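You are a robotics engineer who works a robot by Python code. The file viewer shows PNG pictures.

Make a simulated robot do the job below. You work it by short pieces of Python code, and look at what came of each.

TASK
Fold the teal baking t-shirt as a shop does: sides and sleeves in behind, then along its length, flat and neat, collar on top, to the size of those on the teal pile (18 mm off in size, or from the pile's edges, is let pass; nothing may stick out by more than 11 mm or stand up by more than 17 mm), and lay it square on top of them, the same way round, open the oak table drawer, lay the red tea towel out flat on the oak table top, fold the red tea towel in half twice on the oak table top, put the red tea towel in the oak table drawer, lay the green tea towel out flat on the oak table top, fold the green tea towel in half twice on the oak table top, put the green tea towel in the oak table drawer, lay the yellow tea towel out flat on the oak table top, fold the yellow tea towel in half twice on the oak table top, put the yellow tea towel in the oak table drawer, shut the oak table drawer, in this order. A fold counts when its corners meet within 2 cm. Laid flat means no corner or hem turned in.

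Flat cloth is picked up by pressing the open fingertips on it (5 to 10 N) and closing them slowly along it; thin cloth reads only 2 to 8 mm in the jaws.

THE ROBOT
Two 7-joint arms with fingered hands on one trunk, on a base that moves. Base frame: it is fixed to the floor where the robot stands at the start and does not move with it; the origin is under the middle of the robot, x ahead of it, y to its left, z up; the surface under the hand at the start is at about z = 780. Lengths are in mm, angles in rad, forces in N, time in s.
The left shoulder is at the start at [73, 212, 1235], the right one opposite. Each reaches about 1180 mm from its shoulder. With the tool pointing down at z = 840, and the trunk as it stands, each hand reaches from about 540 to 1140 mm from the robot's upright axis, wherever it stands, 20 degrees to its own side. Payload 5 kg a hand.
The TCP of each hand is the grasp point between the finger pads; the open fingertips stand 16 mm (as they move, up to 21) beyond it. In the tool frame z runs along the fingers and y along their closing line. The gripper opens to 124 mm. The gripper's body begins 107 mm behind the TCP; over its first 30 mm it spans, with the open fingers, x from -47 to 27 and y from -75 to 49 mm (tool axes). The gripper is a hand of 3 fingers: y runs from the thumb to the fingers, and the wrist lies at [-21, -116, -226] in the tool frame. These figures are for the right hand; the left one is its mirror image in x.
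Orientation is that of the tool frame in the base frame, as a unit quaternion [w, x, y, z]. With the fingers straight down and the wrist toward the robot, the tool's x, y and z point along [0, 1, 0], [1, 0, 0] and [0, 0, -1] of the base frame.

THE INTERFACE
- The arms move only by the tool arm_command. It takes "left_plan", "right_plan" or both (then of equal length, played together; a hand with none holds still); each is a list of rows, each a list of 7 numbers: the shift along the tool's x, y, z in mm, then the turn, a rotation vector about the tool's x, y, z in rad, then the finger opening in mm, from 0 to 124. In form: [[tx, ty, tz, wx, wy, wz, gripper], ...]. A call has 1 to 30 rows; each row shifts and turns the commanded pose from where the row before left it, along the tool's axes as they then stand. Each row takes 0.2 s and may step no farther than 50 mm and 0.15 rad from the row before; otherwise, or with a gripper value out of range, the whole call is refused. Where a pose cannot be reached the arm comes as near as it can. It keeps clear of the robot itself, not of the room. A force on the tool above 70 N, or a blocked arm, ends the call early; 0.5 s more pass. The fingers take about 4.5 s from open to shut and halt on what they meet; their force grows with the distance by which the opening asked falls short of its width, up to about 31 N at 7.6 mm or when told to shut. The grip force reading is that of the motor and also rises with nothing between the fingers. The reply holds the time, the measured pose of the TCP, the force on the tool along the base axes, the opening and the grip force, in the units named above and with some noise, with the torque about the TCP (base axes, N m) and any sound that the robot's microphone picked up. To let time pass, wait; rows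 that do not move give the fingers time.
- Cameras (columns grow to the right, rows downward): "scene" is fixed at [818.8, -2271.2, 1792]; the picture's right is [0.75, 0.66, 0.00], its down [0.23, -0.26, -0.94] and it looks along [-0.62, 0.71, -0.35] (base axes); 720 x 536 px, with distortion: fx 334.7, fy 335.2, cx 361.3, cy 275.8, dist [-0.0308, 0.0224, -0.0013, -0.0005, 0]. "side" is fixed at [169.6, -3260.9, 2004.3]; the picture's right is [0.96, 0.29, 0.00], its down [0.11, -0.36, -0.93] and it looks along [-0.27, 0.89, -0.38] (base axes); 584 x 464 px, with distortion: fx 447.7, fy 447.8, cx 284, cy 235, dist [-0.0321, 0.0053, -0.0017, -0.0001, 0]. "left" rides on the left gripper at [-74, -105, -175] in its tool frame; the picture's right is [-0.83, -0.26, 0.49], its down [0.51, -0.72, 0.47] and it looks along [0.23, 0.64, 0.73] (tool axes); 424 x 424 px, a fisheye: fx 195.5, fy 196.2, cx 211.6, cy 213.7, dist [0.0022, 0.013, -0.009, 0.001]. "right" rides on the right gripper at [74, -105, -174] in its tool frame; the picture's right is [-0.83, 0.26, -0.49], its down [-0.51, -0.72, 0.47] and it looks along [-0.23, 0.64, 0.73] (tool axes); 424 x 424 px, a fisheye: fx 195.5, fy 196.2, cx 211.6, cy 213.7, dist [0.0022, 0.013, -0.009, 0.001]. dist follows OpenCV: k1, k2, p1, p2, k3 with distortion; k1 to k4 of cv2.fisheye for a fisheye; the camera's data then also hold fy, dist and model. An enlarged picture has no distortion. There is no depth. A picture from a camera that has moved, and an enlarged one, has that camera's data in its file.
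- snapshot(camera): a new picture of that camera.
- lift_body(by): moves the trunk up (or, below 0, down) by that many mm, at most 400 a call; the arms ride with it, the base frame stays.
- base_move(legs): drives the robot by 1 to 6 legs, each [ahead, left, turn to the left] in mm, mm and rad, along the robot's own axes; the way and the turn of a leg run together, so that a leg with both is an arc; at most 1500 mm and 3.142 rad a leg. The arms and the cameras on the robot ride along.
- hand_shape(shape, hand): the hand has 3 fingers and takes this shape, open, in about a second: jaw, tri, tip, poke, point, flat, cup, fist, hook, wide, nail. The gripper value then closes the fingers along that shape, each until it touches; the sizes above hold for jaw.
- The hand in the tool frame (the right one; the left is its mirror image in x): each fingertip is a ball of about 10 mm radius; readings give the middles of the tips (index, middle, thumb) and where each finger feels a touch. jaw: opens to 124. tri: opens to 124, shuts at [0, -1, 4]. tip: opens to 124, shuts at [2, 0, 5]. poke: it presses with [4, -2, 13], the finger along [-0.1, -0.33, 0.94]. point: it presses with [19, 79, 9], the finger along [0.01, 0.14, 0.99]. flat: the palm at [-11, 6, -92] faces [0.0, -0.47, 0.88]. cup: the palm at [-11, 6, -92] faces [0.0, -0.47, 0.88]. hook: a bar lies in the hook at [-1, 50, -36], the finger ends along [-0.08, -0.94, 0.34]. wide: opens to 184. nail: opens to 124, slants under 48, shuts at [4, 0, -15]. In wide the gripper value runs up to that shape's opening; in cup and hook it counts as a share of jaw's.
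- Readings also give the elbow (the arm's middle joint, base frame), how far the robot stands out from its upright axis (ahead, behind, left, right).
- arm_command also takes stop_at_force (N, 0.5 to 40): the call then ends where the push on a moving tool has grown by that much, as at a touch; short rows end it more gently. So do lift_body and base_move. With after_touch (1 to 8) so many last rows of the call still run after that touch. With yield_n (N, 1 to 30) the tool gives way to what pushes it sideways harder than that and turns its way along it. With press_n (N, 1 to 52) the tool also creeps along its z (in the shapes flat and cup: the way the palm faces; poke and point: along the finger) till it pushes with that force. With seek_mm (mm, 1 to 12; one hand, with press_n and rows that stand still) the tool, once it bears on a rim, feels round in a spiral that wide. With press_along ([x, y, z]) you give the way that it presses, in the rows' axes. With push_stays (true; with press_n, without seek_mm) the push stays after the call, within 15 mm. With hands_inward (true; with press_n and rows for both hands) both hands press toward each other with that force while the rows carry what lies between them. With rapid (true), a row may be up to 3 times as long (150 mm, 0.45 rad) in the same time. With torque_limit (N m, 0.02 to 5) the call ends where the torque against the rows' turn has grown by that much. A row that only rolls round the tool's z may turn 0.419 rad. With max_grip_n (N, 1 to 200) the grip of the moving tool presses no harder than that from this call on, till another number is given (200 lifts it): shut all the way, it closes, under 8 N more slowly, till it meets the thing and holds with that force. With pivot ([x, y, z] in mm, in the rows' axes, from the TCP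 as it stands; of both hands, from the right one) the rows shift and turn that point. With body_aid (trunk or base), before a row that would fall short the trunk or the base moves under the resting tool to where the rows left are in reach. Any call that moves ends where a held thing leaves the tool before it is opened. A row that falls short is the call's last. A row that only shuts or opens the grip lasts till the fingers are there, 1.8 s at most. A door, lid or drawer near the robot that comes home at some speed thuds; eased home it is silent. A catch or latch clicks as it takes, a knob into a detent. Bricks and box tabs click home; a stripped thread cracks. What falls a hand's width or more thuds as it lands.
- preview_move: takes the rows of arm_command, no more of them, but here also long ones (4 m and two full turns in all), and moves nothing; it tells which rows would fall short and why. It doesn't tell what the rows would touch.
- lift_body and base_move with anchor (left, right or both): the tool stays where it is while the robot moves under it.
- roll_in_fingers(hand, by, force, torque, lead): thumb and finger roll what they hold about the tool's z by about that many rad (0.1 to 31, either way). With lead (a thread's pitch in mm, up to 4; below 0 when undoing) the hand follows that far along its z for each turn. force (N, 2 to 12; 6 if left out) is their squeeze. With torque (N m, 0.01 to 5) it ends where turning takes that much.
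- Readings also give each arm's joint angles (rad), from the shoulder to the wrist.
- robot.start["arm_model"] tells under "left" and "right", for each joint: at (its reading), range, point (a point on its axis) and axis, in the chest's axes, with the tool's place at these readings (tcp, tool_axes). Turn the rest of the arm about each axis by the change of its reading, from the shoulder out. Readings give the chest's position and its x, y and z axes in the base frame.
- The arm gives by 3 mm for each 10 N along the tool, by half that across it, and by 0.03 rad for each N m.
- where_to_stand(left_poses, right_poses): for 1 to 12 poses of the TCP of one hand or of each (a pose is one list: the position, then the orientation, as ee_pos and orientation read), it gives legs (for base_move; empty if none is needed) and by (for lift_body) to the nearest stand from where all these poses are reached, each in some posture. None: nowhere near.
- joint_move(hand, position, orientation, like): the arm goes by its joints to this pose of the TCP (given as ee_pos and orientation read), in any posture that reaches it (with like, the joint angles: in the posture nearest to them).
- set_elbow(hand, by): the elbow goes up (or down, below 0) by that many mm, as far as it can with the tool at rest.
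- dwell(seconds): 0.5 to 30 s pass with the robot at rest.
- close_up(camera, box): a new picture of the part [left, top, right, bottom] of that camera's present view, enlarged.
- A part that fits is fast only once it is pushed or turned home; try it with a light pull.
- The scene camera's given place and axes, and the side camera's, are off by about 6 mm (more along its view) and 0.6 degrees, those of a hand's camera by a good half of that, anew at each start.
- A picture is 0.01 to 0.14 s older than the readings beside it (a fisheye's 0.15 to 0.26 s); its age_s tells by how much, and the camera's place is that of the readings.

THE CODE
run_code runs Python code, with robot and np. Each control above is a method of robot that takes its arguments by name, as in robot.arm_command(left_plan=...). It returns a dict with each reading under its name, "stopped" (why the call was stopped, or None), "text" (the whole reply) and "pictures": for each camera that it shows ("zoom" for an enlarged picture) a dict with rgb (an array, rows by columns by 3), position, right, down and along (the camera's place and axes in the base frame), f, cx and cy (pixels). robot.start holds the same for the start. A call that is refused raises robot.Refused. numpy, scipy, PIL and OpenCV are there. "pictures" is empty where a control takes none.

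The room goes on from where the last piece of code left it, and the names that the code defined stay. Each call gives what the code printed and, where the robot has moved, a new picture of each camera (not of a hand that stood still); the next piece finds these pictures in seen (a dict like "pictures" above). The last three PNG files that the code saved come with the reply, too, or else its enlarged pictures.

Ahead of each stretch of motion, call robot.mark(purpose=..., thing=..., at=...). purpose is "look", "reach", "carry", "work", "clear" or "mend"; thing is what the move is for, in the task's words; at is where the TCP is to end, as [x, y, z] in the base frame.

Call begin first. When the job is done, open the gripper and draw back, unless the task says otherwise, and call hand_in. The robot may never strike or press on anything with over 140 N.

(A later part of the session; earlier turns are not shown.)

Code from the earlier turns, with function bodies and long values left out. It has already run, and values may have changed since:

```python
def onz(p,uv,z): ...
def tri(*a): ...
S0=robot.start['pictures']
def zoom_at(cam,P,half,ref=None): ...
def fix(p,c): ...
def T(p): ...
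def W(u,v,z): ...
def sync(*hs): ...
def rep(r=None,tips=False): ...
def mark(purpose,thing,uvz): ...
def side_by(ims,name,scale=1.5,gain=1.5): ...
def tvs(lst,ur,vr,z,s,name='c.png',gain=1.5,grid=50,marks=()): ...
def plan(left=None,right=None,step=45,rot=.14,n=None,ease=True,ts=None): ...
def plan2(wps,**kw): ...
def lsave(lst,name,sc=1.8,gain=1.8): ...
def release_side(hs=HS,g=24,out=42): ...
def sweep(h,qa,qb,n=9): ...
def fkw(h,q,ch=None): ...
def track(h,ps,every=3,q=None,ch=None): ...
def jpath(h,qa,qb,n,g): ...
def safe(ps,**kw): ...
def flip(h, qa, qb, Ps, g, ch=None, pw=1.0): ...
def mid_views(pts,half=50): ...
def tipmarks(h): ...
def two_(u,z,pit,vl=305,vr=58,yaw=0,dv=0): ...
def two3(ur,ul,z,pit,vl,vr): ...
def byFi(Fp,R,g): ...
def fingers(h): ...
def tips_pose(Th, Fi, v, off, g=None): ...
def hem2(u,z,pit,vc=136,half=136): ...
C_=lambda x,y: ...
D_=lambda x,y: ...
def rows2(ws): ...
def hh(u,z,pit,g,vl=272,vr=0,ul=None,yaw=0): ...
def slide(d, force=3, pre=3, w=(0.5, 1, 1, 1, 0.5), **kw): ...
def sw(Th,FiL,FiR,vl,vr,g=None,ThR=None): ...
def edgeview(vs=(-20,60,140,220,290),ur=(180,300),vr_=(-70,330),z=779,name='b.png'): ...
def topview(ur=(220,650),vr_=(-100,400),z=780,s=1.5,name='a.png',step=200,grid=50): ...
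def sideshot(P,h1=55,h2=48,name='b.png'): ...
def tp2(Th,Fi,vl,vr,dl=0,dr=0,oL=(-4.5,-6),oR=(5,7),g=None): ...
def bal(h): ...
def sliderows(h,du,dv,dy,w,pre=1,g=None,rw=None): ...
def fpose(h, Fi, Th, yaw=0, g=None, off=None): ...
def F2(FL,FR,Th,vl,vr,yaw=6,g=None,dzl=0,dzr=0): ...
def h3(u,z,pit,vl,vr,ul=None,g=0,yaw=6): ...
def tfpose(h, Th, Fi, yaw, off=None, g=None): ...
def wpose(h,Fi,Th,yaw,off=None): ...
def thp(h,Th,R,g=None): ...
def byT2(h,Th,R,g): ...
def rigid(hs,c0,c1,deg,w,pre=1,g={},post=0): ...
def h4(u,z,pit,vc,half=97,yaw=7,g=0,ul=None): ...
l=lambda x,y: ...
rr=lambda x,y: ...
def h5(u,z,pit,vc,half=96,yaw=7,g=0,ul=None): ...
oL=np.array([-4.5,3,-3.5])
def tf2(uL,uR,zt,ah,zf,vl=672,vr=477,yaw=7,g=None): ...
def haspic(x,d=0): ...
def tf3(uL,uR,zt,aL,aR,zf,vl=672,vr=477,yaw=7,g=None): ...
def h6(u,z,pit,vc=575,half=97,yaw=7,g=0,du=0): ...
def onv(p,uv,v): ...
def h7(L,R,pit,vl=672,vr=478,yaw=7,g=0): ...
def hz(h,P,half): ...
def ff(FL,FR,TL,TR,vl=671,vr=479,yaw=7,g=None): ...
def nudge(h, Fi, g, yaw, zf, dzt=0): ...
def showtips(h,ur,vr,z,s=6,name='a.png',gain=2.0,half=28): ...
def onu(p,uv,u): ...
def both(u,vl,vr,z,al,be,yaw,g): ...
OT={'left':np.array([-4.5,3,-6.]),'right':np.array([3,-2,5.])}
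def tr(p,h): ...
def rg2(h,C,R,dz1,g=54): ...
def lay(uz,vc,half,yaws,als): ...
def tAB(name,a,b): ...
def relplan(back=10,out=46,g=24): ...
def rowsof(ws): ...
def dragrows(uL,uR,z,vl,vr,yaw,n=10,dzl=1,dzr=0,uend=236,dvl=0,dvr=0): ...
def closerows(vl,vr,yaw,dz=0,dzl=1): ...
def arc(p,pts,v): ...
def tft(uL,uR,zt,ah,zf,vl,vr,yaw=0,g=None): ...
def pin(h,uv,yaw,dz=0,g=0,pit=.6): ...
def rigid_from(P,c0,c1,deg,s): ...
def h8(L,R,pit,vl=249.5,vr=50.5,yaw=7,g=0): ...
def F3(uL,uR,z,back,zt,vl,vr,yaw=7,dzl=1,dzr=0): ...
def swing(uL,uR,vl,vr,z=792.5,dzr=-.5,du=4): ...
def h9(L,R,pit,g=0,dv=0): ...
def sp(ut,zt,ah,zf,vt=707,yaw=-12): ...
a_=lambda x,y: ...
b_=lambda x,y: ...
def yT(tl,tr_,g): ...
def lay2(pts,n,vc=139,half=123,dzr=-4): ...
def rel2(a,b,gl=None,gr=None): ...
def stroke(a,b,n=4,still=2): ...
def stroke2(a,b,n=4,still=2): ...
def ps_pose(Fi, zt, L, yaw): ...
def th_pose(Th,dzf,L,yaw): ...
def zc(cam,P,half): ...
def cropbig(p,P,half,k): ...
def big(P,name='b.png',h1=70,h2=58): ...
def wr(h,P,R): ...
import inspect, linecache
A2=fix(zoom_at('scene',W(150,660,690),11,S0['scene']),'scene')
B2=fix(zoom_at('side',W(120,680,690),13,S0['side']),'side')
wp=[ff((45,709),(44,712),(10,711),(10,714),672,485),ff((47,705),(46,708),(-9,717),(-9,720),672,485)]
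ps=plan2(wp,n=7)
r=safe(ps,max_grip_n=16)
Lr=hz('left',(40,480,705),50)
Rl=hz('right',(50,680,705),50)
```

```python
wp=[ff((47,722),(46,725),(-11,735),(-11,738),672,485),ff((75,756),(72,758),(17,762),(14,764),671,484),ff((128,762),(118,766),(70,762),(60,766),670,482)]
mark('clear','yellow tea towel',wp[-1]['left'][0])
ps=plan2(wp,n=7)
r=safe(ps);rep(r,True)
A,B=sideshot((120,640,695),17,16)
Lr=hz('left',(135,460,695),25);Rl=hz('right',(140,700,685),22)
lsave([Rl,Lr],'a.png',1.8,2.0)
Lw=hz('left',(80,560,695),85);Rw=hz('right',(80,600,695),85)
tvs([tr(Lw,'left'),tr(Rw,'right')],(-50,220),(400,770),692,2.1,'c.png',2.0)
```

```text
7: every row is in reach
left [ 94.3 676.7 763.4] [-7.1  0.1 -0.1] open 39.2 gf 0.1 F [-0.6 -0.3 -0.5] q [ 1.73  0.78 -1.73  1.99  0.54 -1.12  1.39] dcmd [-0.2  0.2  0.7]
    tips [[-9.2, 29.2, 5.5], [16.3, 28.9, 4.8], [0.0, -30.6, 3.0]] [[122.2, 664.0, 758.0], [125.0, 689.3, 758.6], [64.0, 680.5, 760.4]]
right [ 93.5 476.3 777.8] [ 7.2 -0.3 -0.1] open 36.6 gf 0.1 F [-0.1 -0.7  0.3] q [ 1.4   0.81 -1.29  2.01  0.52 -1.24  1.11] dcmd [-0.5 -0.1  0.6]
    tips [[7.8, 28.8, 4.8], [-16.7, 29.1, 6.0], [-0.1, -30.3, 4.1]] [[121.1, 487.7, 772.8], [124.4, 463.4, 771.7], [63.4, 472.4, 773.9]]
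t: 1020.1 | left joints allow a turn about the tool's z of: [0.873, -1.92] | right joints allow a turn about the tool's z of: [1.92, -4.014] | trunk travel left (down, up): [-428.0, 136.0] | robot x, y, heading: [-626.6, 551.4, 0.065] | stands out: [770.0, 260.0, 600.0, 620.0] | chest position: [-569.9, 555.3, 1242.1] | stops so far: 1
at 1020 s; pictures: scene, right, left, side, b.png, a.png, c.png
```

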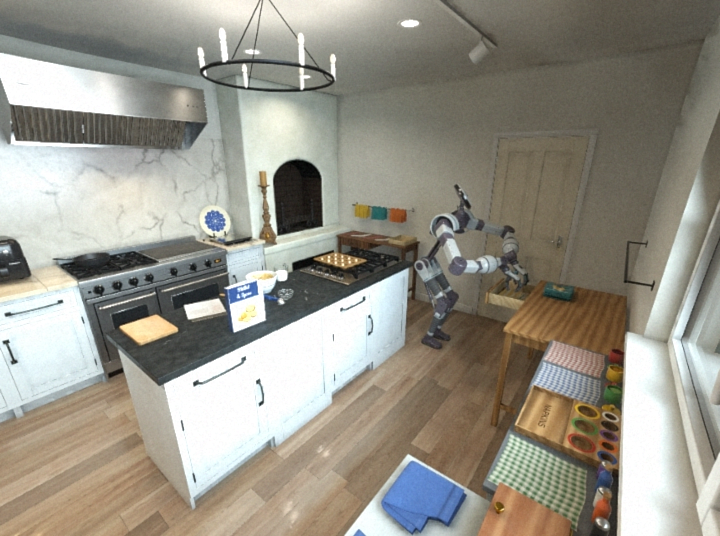

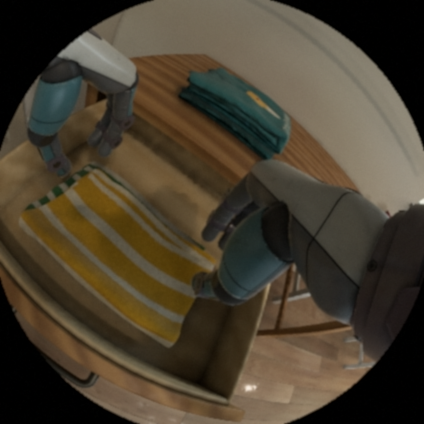

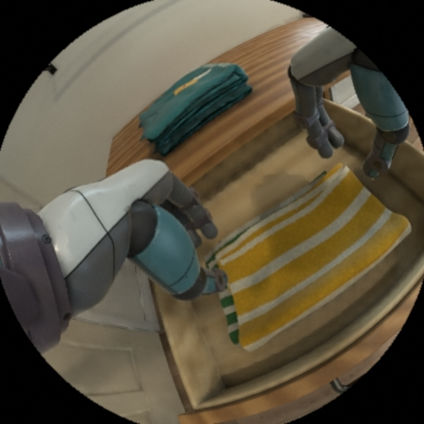

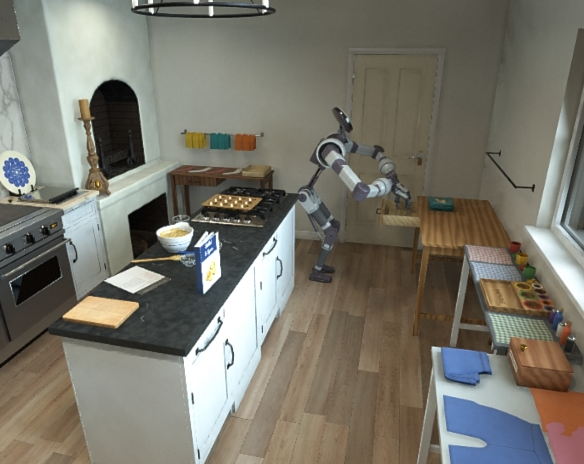

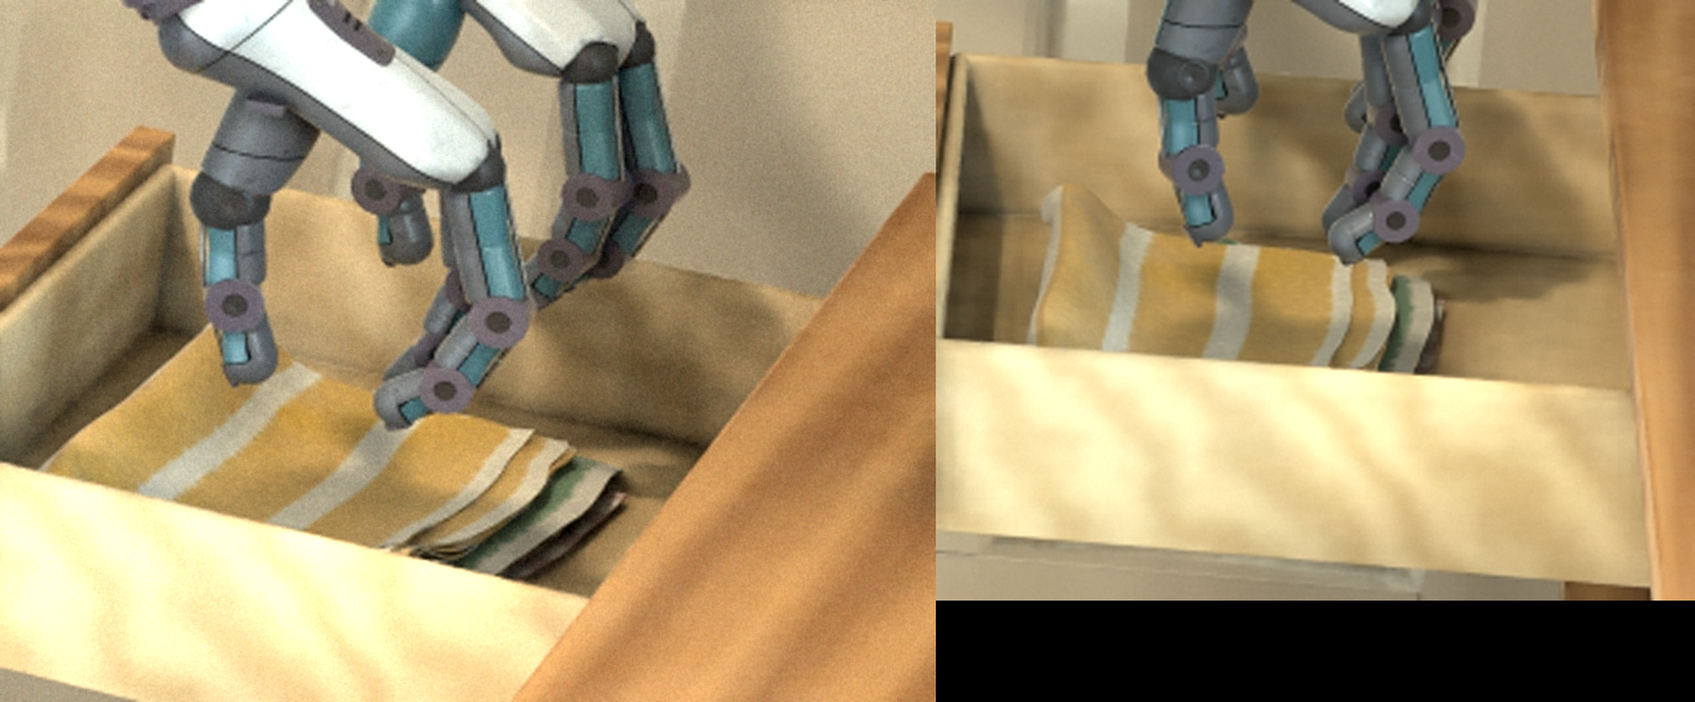

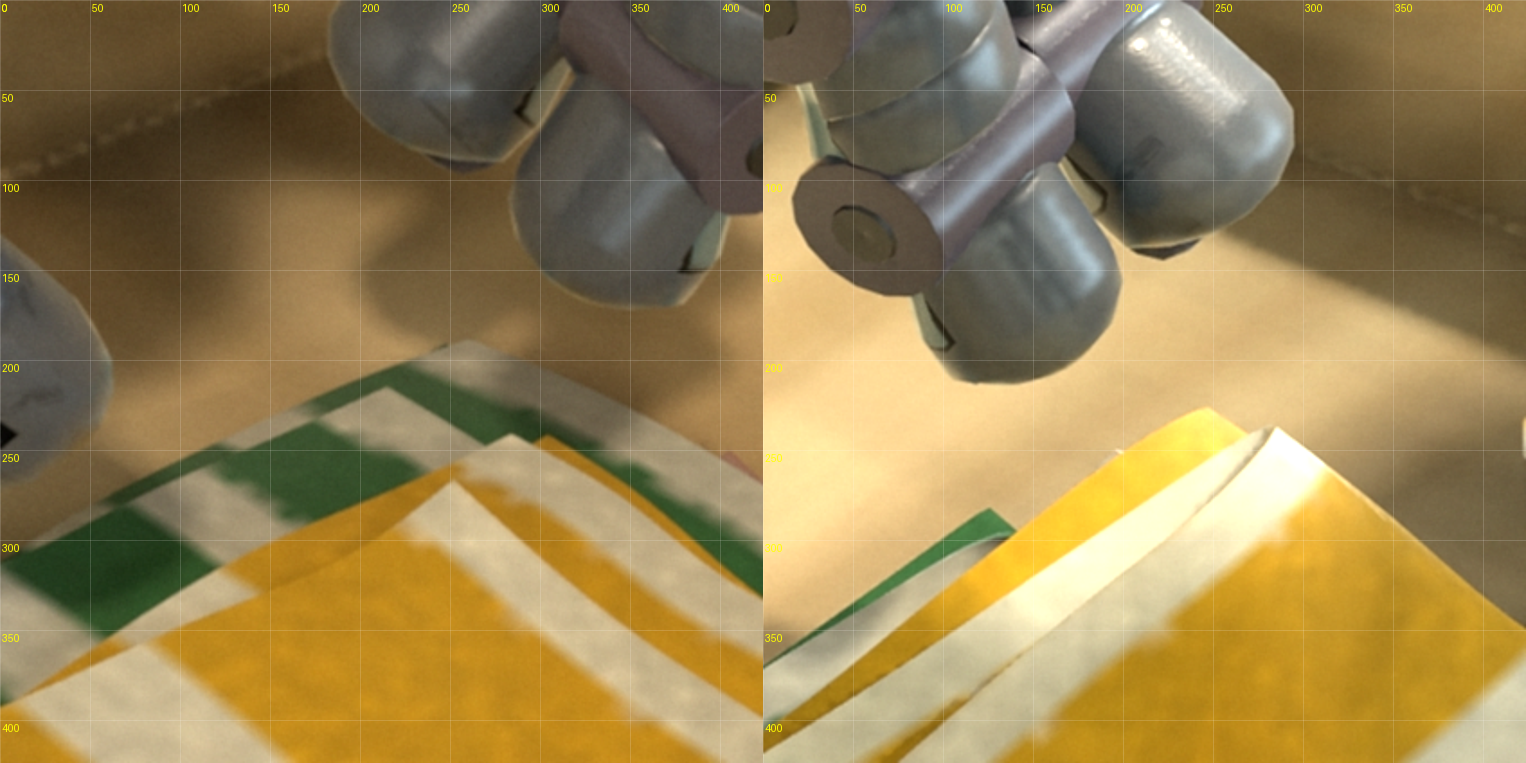

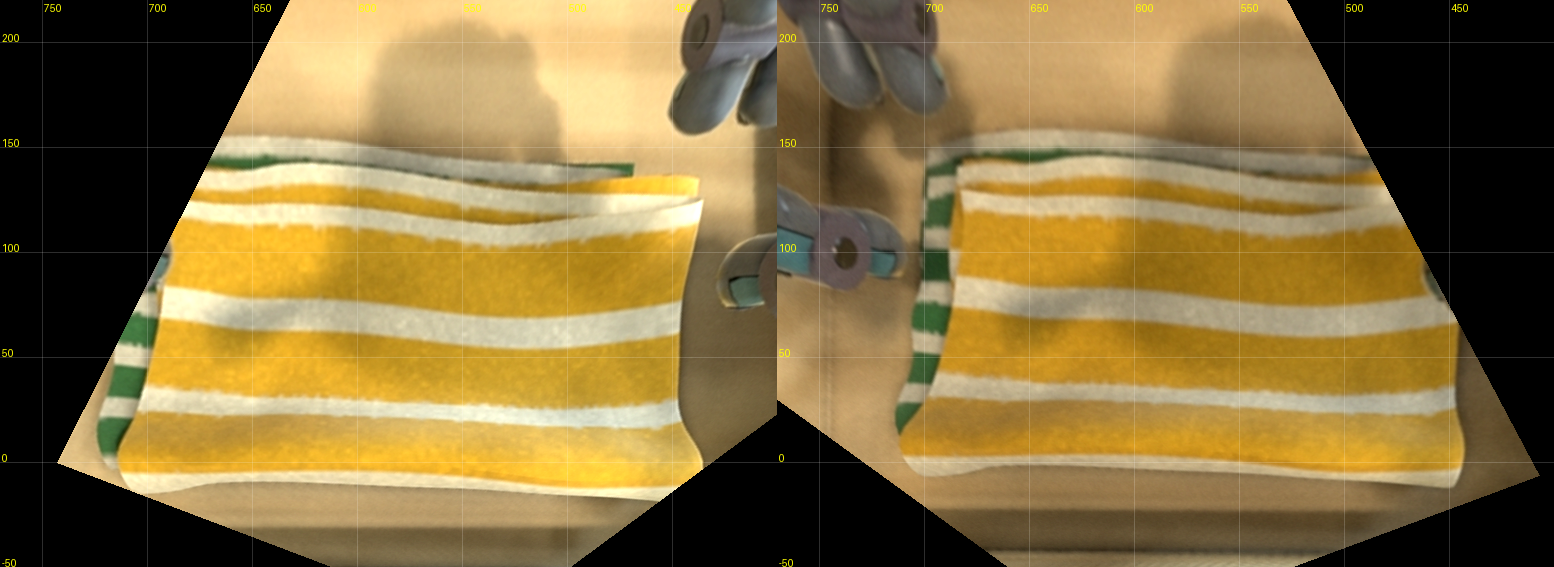

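```python
Rt=tr(Rl,'right');Lt=tr(Lr,'left')
print('yellow left');
for n,p,z in [('L1',(252,267),687),('L2',(284,241),685),('L3/4',(304,242),682)]: print(n,T(onz(Rt,p,z)).round(1))
print('green left')
for n,p,z in [('L1',(215,215),676),('L2',(262,188),674)]: print(n,T(onz(Rt,p,z)).round(1))
print('yellow right')
for z in (690,695,700,705): print(z,T(onz(Lt,(285,237),z)).round(1),T(onz(Lt,(247,226),z)).round(1))
tAB('yel L1',(532,430),(1350,262));tAB('yel L2',(568,440),(1384,262));tAB('yel L4',(575,455),(1390,275))
Ll=hz('left',(135,690,685),14);Rr=hz('right',(130,445,695),16)
lsave([Ll,Rr],'a.png',1.8,2.0)
A2=fix(zoom_at('scene',W(150,690,685),7,S0['scene']),'scene');B2=fix(zoom_at('side',W(140,690,685),7,S0['side']),'side')
side_by([A2,B2],'b.png',1.3,1.9)
```

```text
yellow left
L1 [132.4 685.  687. ]
L2 [144.7 687.6 685. ]
L3/4 [149.7 686.5 682. ]
green left
L1 [144.7 707.4 676. ]
L2 [160.7 709.  674. ]
yellow right
690 [125.6 434.3 690. ] [135.1 436.2 690. ]
695 [122.8 437.7 695. ] [132.1 439.6 695. ]
700 [119.9 441.2 700. ] [129.1 443.1 700. ]
705 [117.1 444.7 705. ] [126.1 446.5 705. ]
yel L1 [128.5 691.7 682.9] [2.0, 2.0]
yel L2 [143.5 689.1 684. ] [1.0, 1.0]
yel L4 [146.9 691.3 677.1] [1.0, 1.0]
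at 1020 s; pictures: a.png, b.png
```

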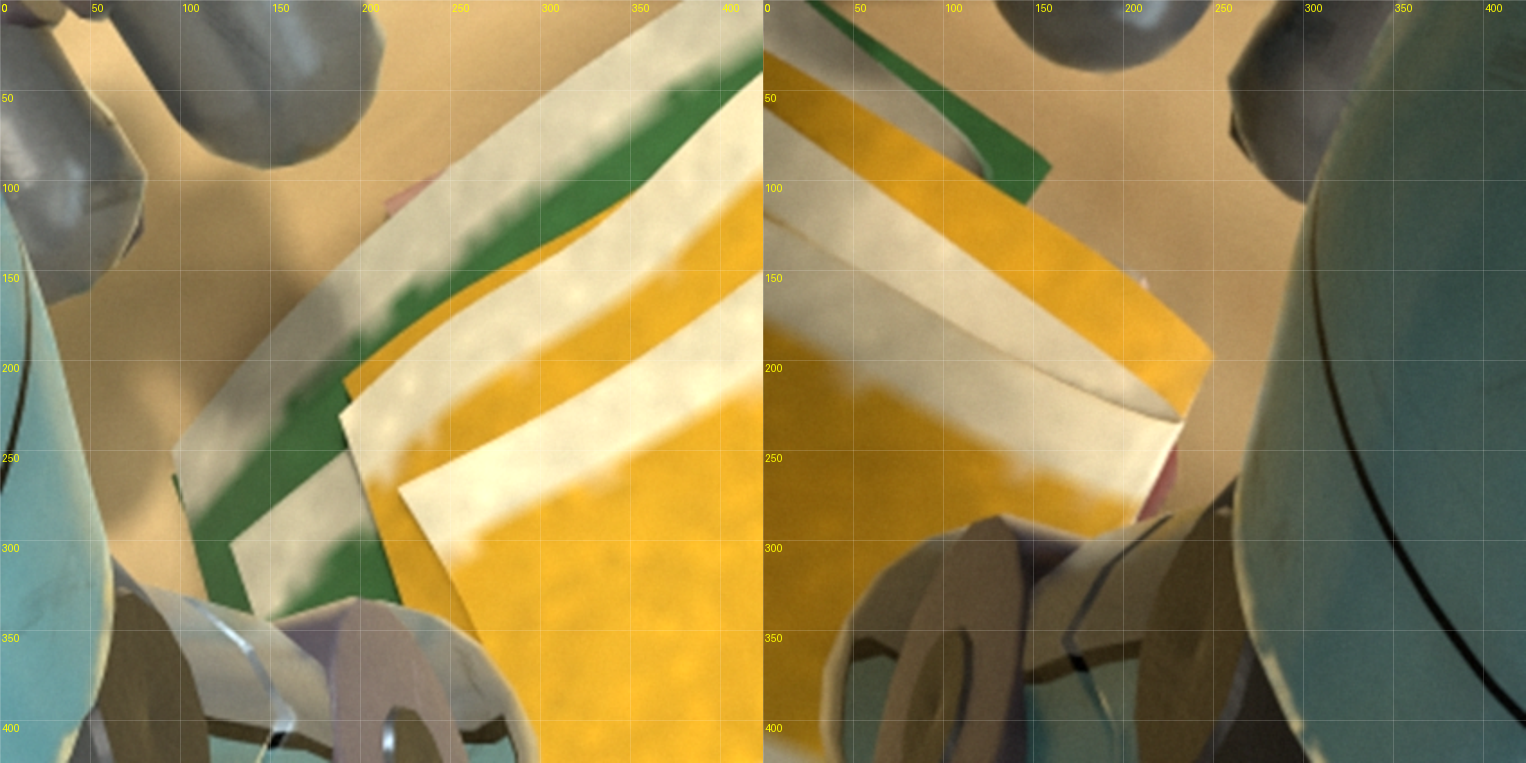

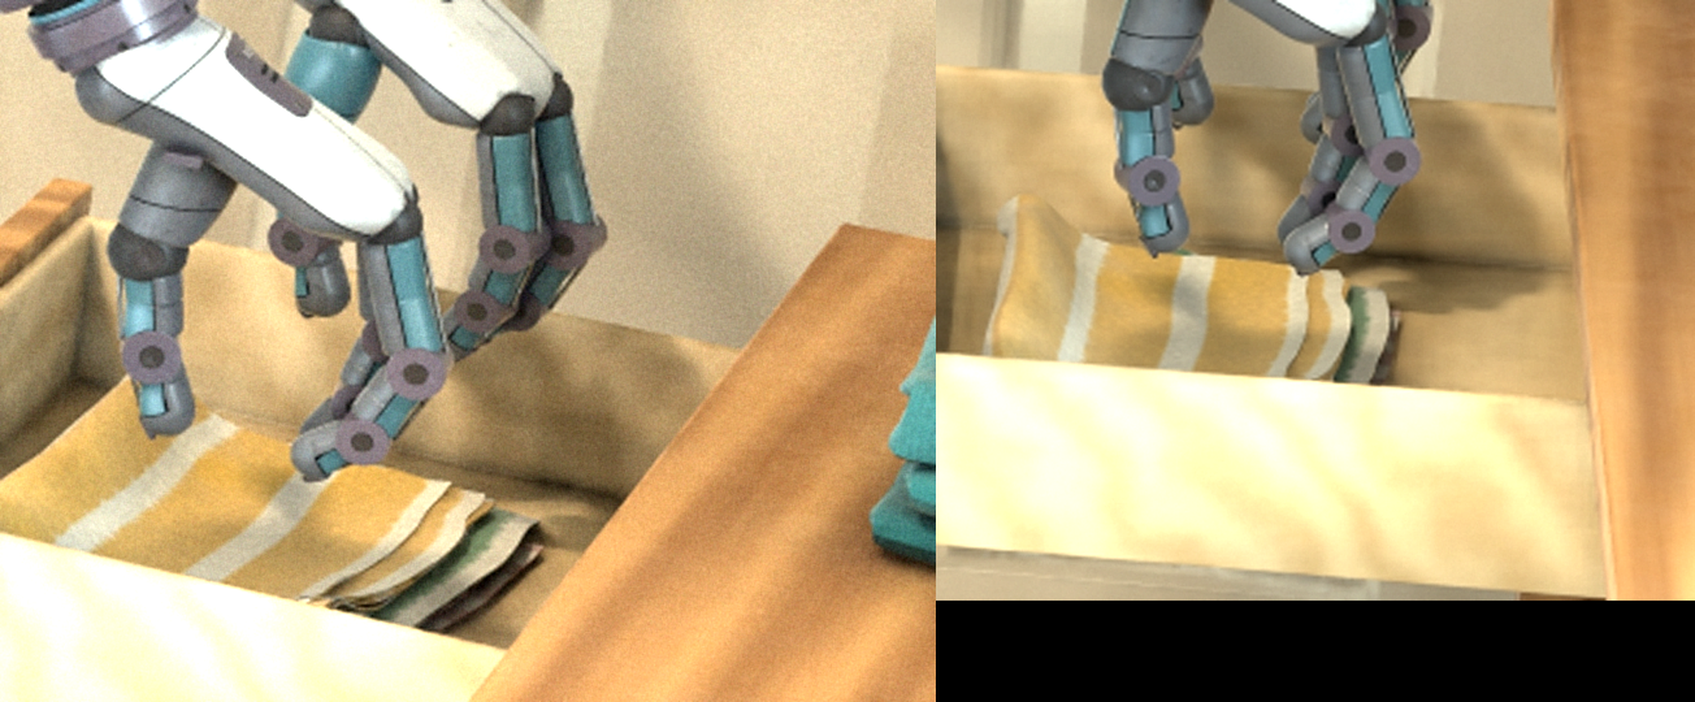

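```python
Llt=tr(Ll,'left');Rrt=tr(Rr,'right')
def tt(name,*a):
    X,e=tri(*a);print(name,T(X).round(1),e);return T(X)
y1=tt('yel L1',(Rt,(252,267)),(Llt,(221,270)))
y2=tt('yel L2',(Rt,(284,241)),(Llt,(188,230)))
y3=tt('yel L3',(Rt,(304,242)),(Llt,(190,211)))
g1=tt('green L1',(Rt,(215,215)),(Llt,(127,303)))
g2=tt('green L2',(Rt,(258,188)),(Llt,(95,255)))
g3=tt('green L3',(Rt,(246,192)),(Llt,(96,265)))
r1=tt('yel R top',(Lt,(285,237)),(Rrt,(233,235)))
r2=tt('yel R low',(Lt,(247,226)),(Rrt,(250,197)))
gr=tt('green R low',(Lt,(125,282)),(Rrt,(160,92)))
gr2=tt('green R top',(Lt,(135,297)),(Rrt,(125,98)))
for a,b in [(y1,y2),(y1,y3),(g1,g2),(g1,g3),(r1,r2),(gr,gr2)]: print(round(np.linalg.norm(a-b),1),end=' ')
```

```text
yel L1 [144.5 698.5 662.5] [1.6, 1.6]
yel L2 [159.5 702.7 658. ] [1.4, 1.4]
yel L3 [164.9 701.4 655. ] [1.4, 1.4]
green L1 [162.8 728.2 642.3] [1.6, 1.6]
green L2 [183.3 733.9 634.6] [1.7, 1.7]
green L3 [179.8 734.3 635.3] [1.2, 1.2]
yel R top [117.9 446.1 708.1] [2.3, 2.3]
yel R low [130.6 443.3 701.3] [2.0, 2.0]
green R low [149.8 462.4 682.7] [1.8, 1.8]
green R top [136.5 471.4 694.7] [2.0, 2.0]
16.2 21.9 22.6 19.4 14.7 20.1
at 1020 s; pictures: none, as the robot has not moved
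```

```python
for n,p,z in [('yL1',(221,270),686),('yL2',(188,230),684),('yL3',(190,211),681),('gL1',(127,303),676),('gL2',(95,255),674),('gL3',(96,265),671)]: print(n,T(onz(Llt,p,z)).round(1))
import re
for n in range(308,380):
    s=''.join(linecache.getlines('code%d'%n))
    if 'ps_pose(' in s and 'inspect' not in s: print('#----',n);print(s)
```

```text
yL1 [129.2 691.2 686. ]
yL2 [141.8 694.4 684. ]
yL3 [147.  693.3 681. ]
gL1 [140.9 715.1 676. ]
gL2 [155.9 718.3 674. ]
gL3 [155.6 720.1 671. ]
at 1020 s; pictures: none, as the robot has not moved
```

```python
print(OT)
sync()
FL=np.array([151,672,690.])+oL
a0=ps_pose(FL+[-4,0,30],FL[2]+36,57,-5);a1=ps_pose(FL+[0,0,10],FL[2]+15,57,-5);a2=ps_pose(FL,FL[2]+4.5,57,-5)
mark('mend','yellow tea towel',a2[0])
ps=plan(left=[a0,a1,a2],n=7,ts=[0,3,5,7]);ps['left']+=[ps['left'][-1]]*2
r=safe(ps);rep(r,True);print(bal('left'))
A,B=sideshot((120,670,695),12,12)
Rl=hz('right',(130,680,690),25);Ll=hz('left',(135,670,690),25)
lsave([Rl,Ll],'a.png',1.8,2.0)
```

```text
{'left': array([-4.5,  3. , -6. ]), 'right': array([ 3., -2.,  5.])}
9: every row is in reach
left [118.7 677.3 692.5] [-4.8 -3.3 -0.1] open 37.4 gf 0.1 F [-0.4 -0.5 -0.4] q [ 1.66  0.7  -1.74  1.81  0.55 -1.05  1.38] dcmd [ 0.  -0.1 -0.5]
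    tips [[-8.7, 29.1, 5.5], [15.8, 28.0, 5.7], [-0.4, -29.4, 3.2]] [[146.6, 666.2, 685.3], [147.6, 690.7, 685.2], [89.2, 679.4, 691.0]]
right [ 93.3 476.1 777.6] [ 7.2 -0.2 -0.1] open 36.6 gf 0.1 F [-0.1 -0.6  0.4] q [ 1.4   0.81 -1.29  2.01  0.51 -1.24  1.11] dcmd [-0.2 -0.3 -0.2]
    tips [[7.8, 28.8, 4.8], [-16.7, 29.1, 6.0], [-0.1, -30.3, 4.1]] [[120.9, 487.4, 772.7], [124.2, 463.1, 771.6], [63.2, 472.2, 773.6]]
t: 1021.9 | left_mean force: [-0.38, -0.48, -0.49] | right_mean force: [-0.1, -0.61, 0.4] | left joints allow a turn about the tool's z of: [0.873, -2.094] | trunk travel left (down, up): [-428.0, 136.0] | robot x, y, heading: [-626.6, 551.4, 0.065] | stands out: [800.0, 260.0, 580.0, 620.0] | chest position: [-570.0, 555.3, 1242.7] | stops so far: 1
(array([-0.109,  0.059, -0.063]), array([-0.5, -0.4,  0.4]), [[-14.2, 31.1, 15.4], None, None])
at 1022 s; pictures: scene, left, side, b.png, a.png
```

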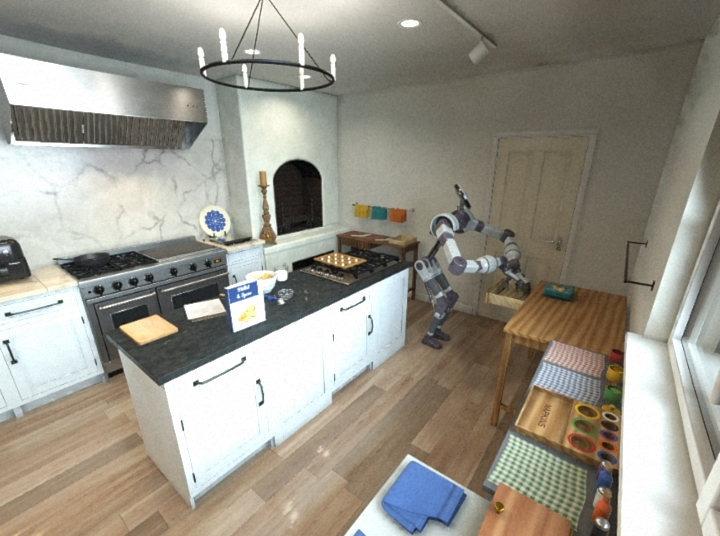

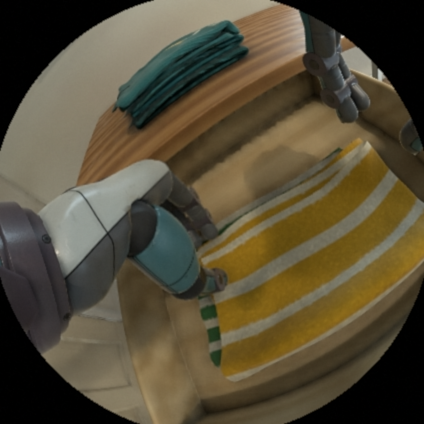

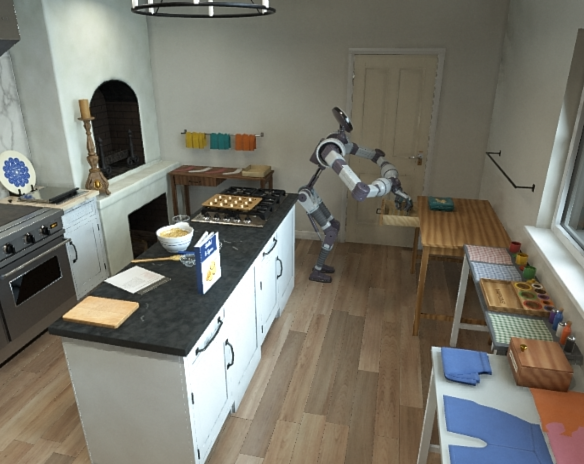

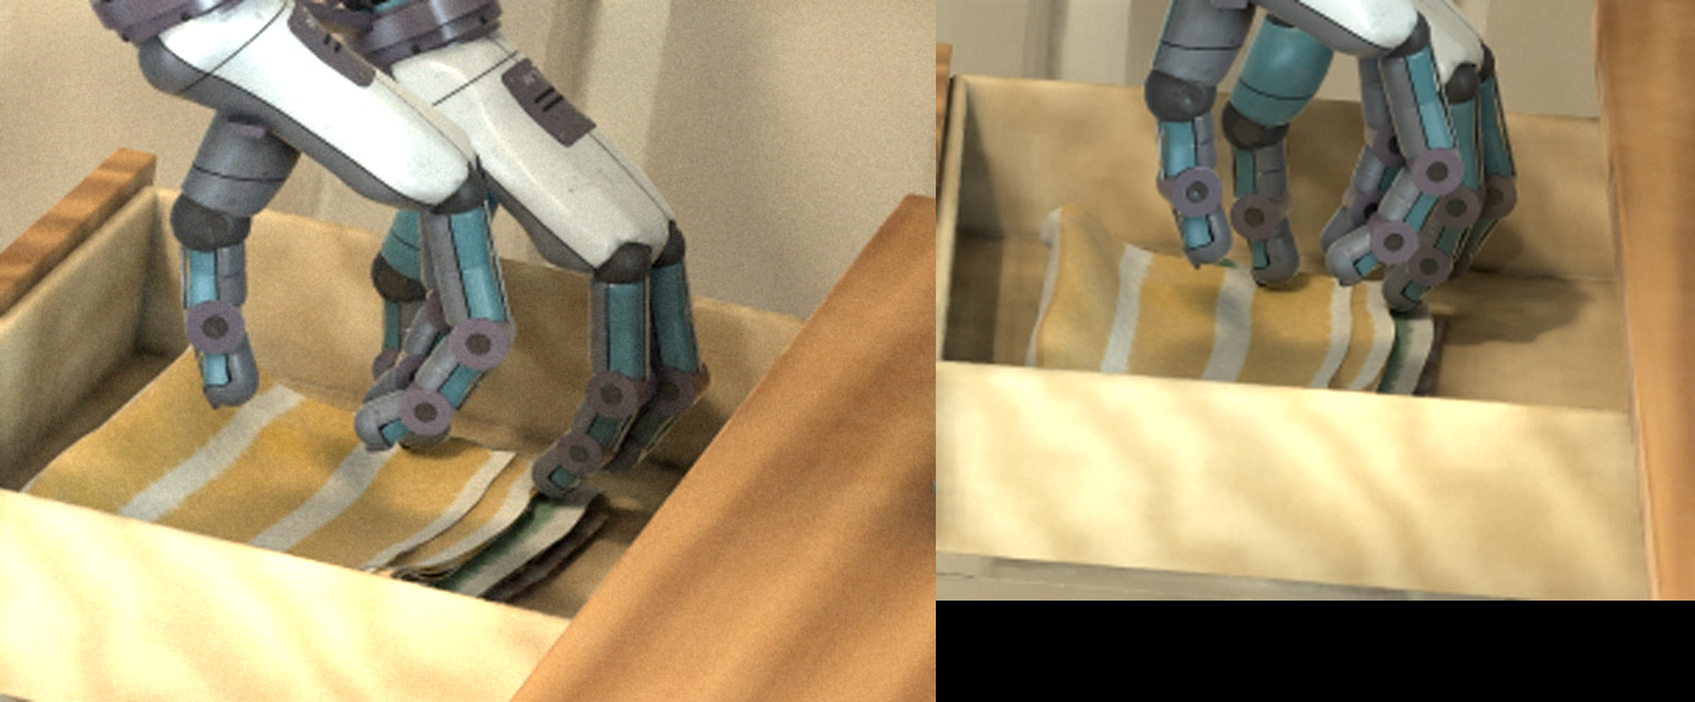

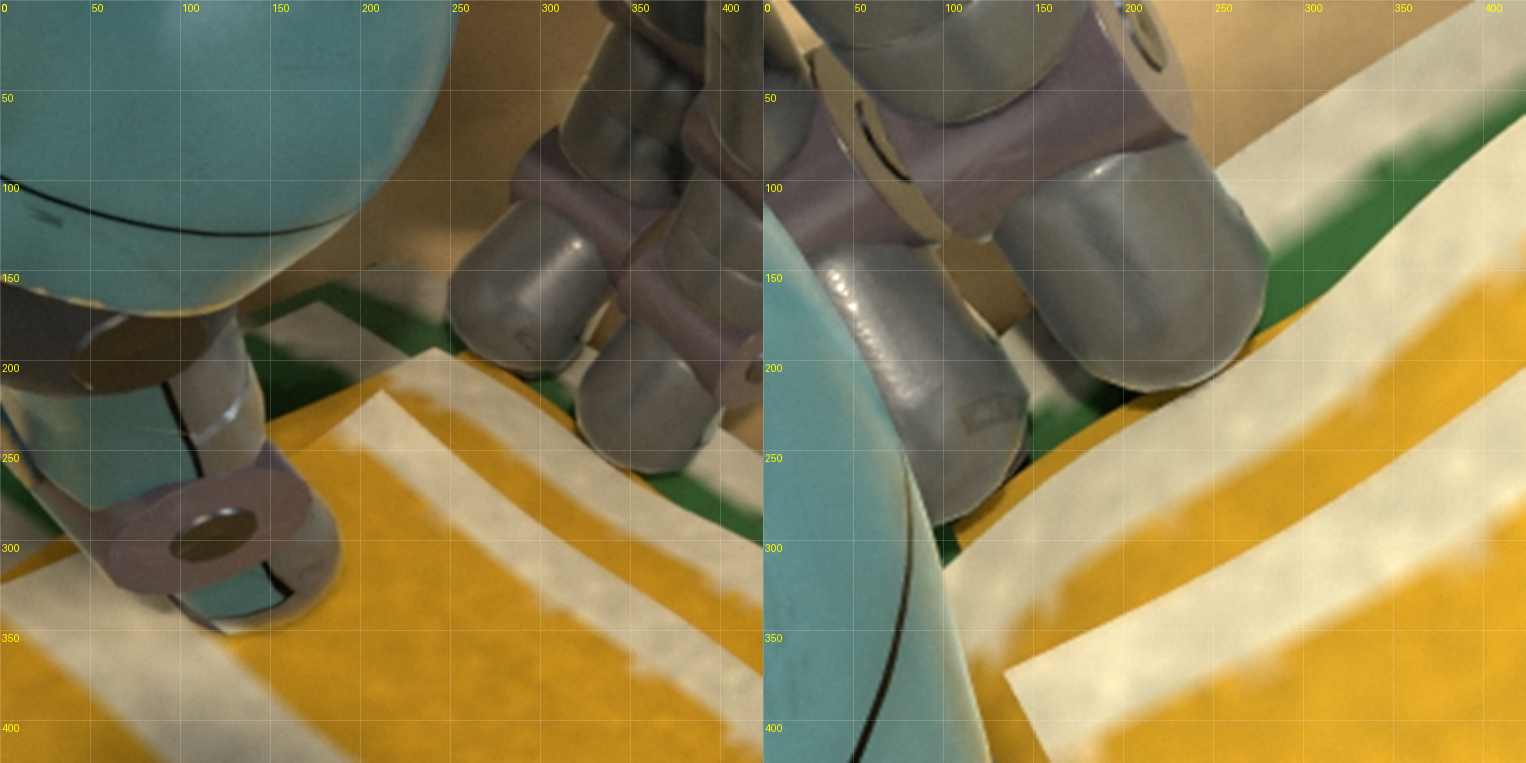

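```python
FL2=FL+[-1.5,0,-1.5]
ws=[ps_pose(FL+[-.7,0,-.7],689.3,57,-5),ps_pose(FL2,687.6,57,-5)]
ws+=[ws[-1]]*2
r=safe({'left':[(W(*p),R,g) for p,R,g in ws]});rep(r,True);print(bal('left'))
Rl=hz('right',(130,680,690),25);Ll=hz('left',(135,670,690),25)
lsave([Rl,Ll],'a.png',1.8,2.0)
A,B=sideshot((120,670,695),12,12)
```

```text
4: every row is in reach
left [116.7 677.  690.4] [-4.8 -1.1  0.1] open 37.6 gf 0.0 F [-0.3 -0.6 -0.1] q [ 1.64  0.71 -1.74  1.82  0.48 -1.05  1.41] dcmd [-0.3 -0.4 -0.1]
    tips [[-8.7, 29.1, 5.5], [15.8, 28.0, 5.7], [-0.4, -29.4, 3.2]] [[144.8, 665.9, 684.4], [145.8, 690.4, 684.2], [87.3, 679.1, 687.7]]
right [ 93.3 476.1 777.6] [ 7.2 -0.2 -0.1] open 36.6 gf 0.0 F [-0.1 -0.6  0.3] q [ 1.4   0.81 -1.29  2.01  0.51 -1.24  1.11] dcmd [-0.2 -0.3 -0.2]
    tips [[7.8, 28.8, 4.8], [-16.7, 29.1, 6.0], [-0.1, -30.3, 4.1]] [[120.9, 487.4, 772.7], [124.2, 463.1, 771.6], [63.2, 472.2, 773.6]]
t: 1022.8 | left_mean force: [-0.18, -0.56, -0.08] | right_mean force: [-0.05, -0.61, 0.41] | left joints allow a turn about the tool's z of: [0.873, -2.094] | trunk travel left (down, up): [-428.0, 136.0] | robot x, y, heading: [-626.6, 551.4, 0.065] | stands out: [790.0, 260.0, 580.0, 620.0] | chest position: [-570.1, 555.3, 1242.7] | stops so far: 1
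(array([-0.128,  0.092, -0.072]), array([-0.6, -0.3,  0.1]), [[-14.2, 31.1, 15.4], None, None])
at 1023 s; pictures: scene, side, a.png, b.png
```

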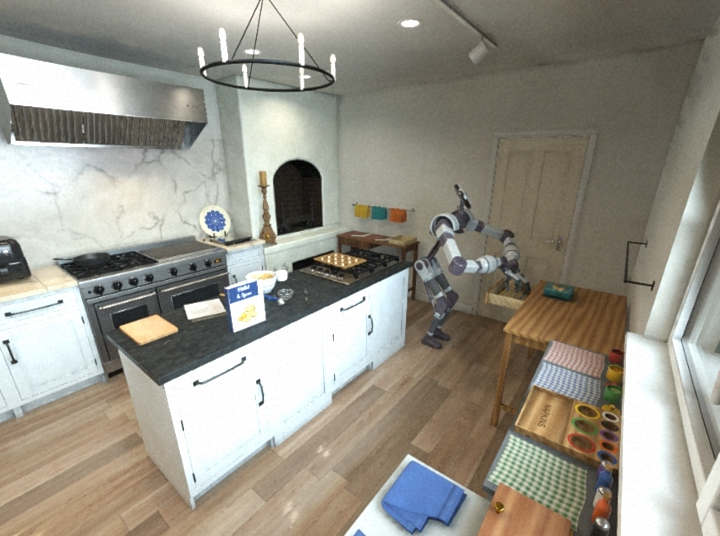

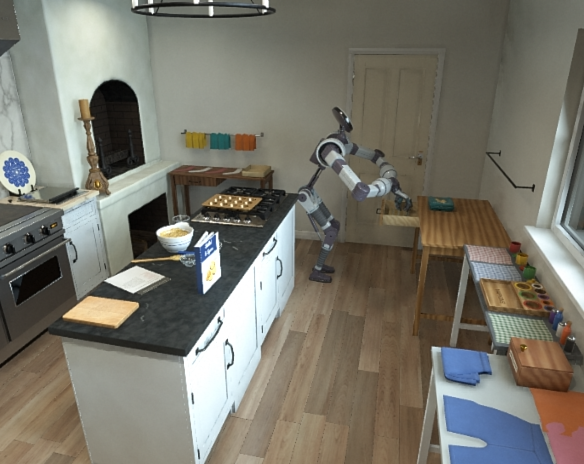

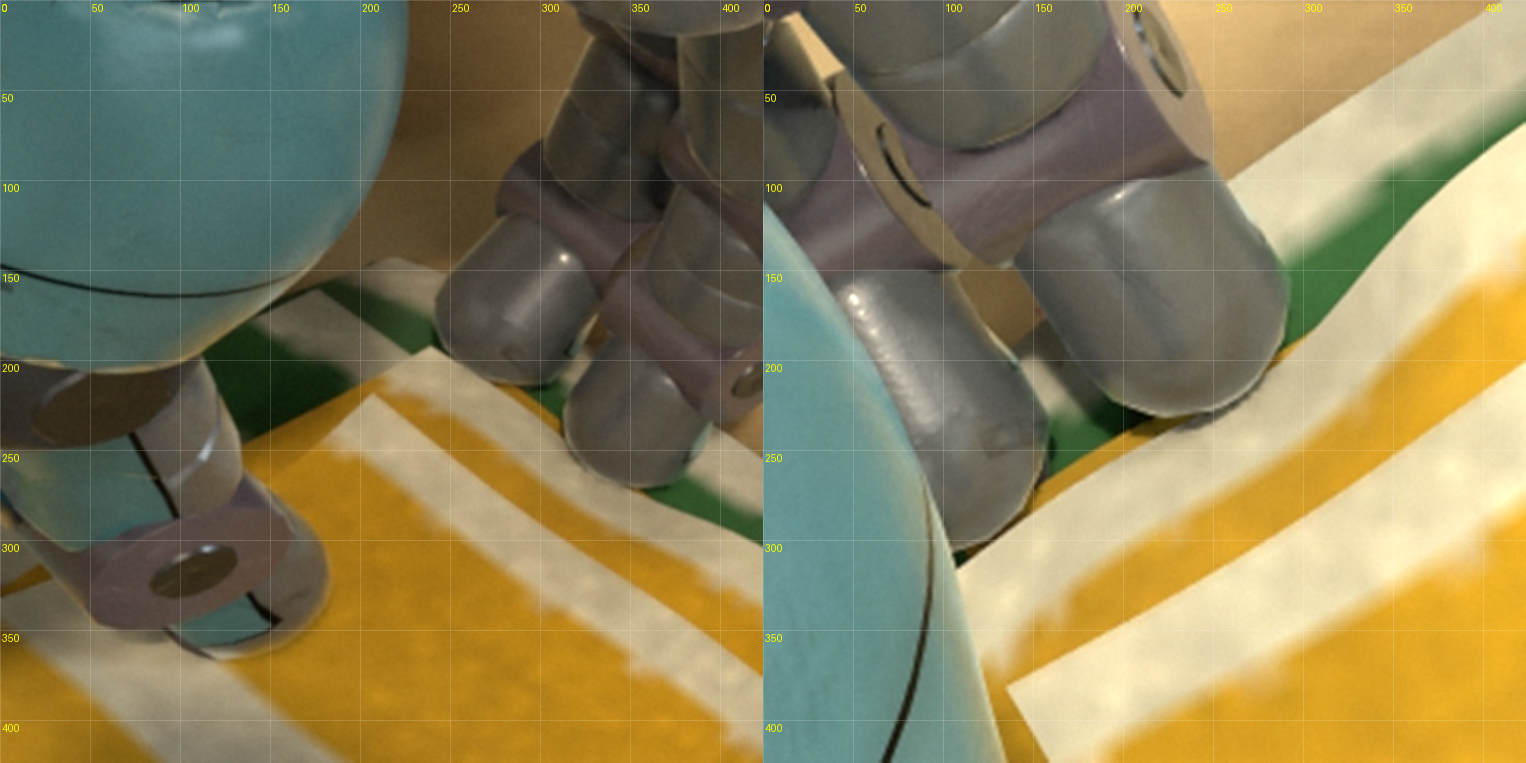

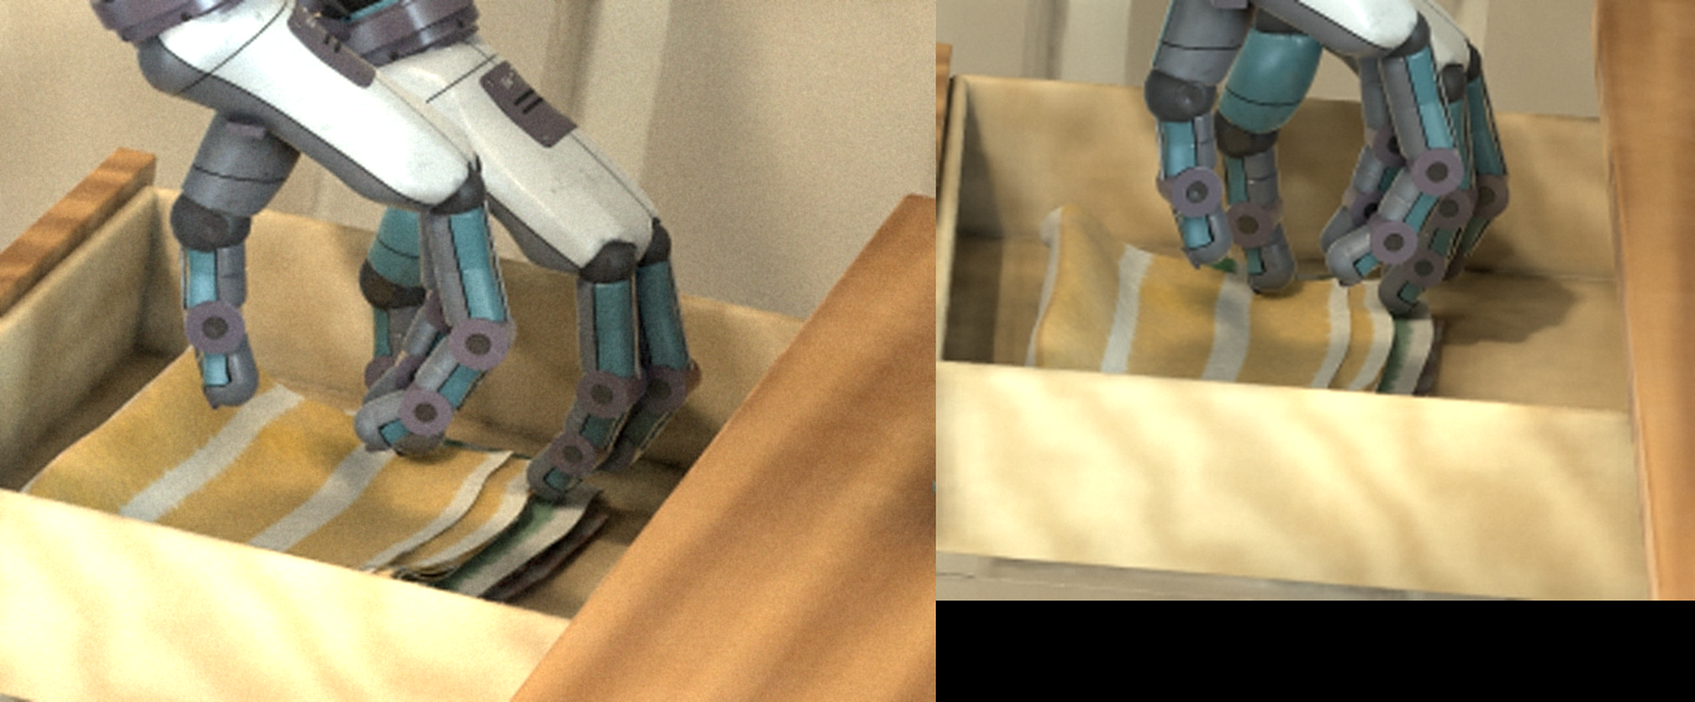

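```python
ws=[ps_pose(FL2,z,L,-5) for z,L in ((687.2,53.5),(687.0,50),(687.0,46.5))]
ws+=[ws[-1]]*2
mark('mend','yellow tea towel',ws[-1][0])
r=safe({'left':[(W(*p),R,g) for p,R,g in ws]});rep(r,True);print(bal('left'))
Rl=hz('right',(130,680,690),25);Ll=hz('left',(135,670,690),25)
lsave([Rl,Ll],'a.png',1.8,2.0)
A,B=sideshot((120,670,695),12,12)
```

```text
5: every row is in reach
left [122.3 676.9 690.3] [-4.8 -0.4  0.1] open 18.4 gf 1.7 F [-0.4 -0.8 -0.3] q [ 1.64  0.7  -1.74  1.82  0.47 -1.04  1.41] dcmd [ 0.1 -0.1  0.1]
    tips [[-10.1, 15.6, 4.1], [16.1, 18.0, 3.8], [0.1, -14.7, 1.5]] [[137.0, 665.5, 686.1], [141.5, 691.4, 686.4], [107.6, 678.2, 688.9]]
right [ 93.3 476.2 777.6] [ 7.2 -0.2 -0.1] open 36.6 gf 0.2 F [-0.1 -0.6  0.4] q [ 1.4   0.81 -1.29  2.01  0.51 -1.24  1.11] dcmd [-0.2 -0.2 -0.2]
    tips [[7.8, 28.8, 4.8], [-16.7, 29.1, 6.0], [-0.1, -30.3, 4.1]] [[120.9, 487.5, 772.7], [124.2, 463.2, 771.6], [63.2, 472.3, 773.6]]
t: 1024.3 | left_mean force: [-0.35, -0.81, -0.71] | right_mean force: [-0.08, -0.6, 0.39] | left joints allow a turn about the tool's z of: [0.873, -2.094] | trunk travel left (down, up): [-428.0, 136.0] | robot x, y, heading: [-626.6, 551.4, 0.065] | stands out: [790.0, 260.0, 580.0, 620.0] | chest position: [-570.0, 555.3, 1242.7] | stops so far: 1
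(array([-0.168,  0.084, -0.081]), array([-0.8, -0.4,  0.3]), [[-14.2, 31.1, 15.4], None, None])
at 1025 s; pictures: scene, left, side, a.png, b.png
```

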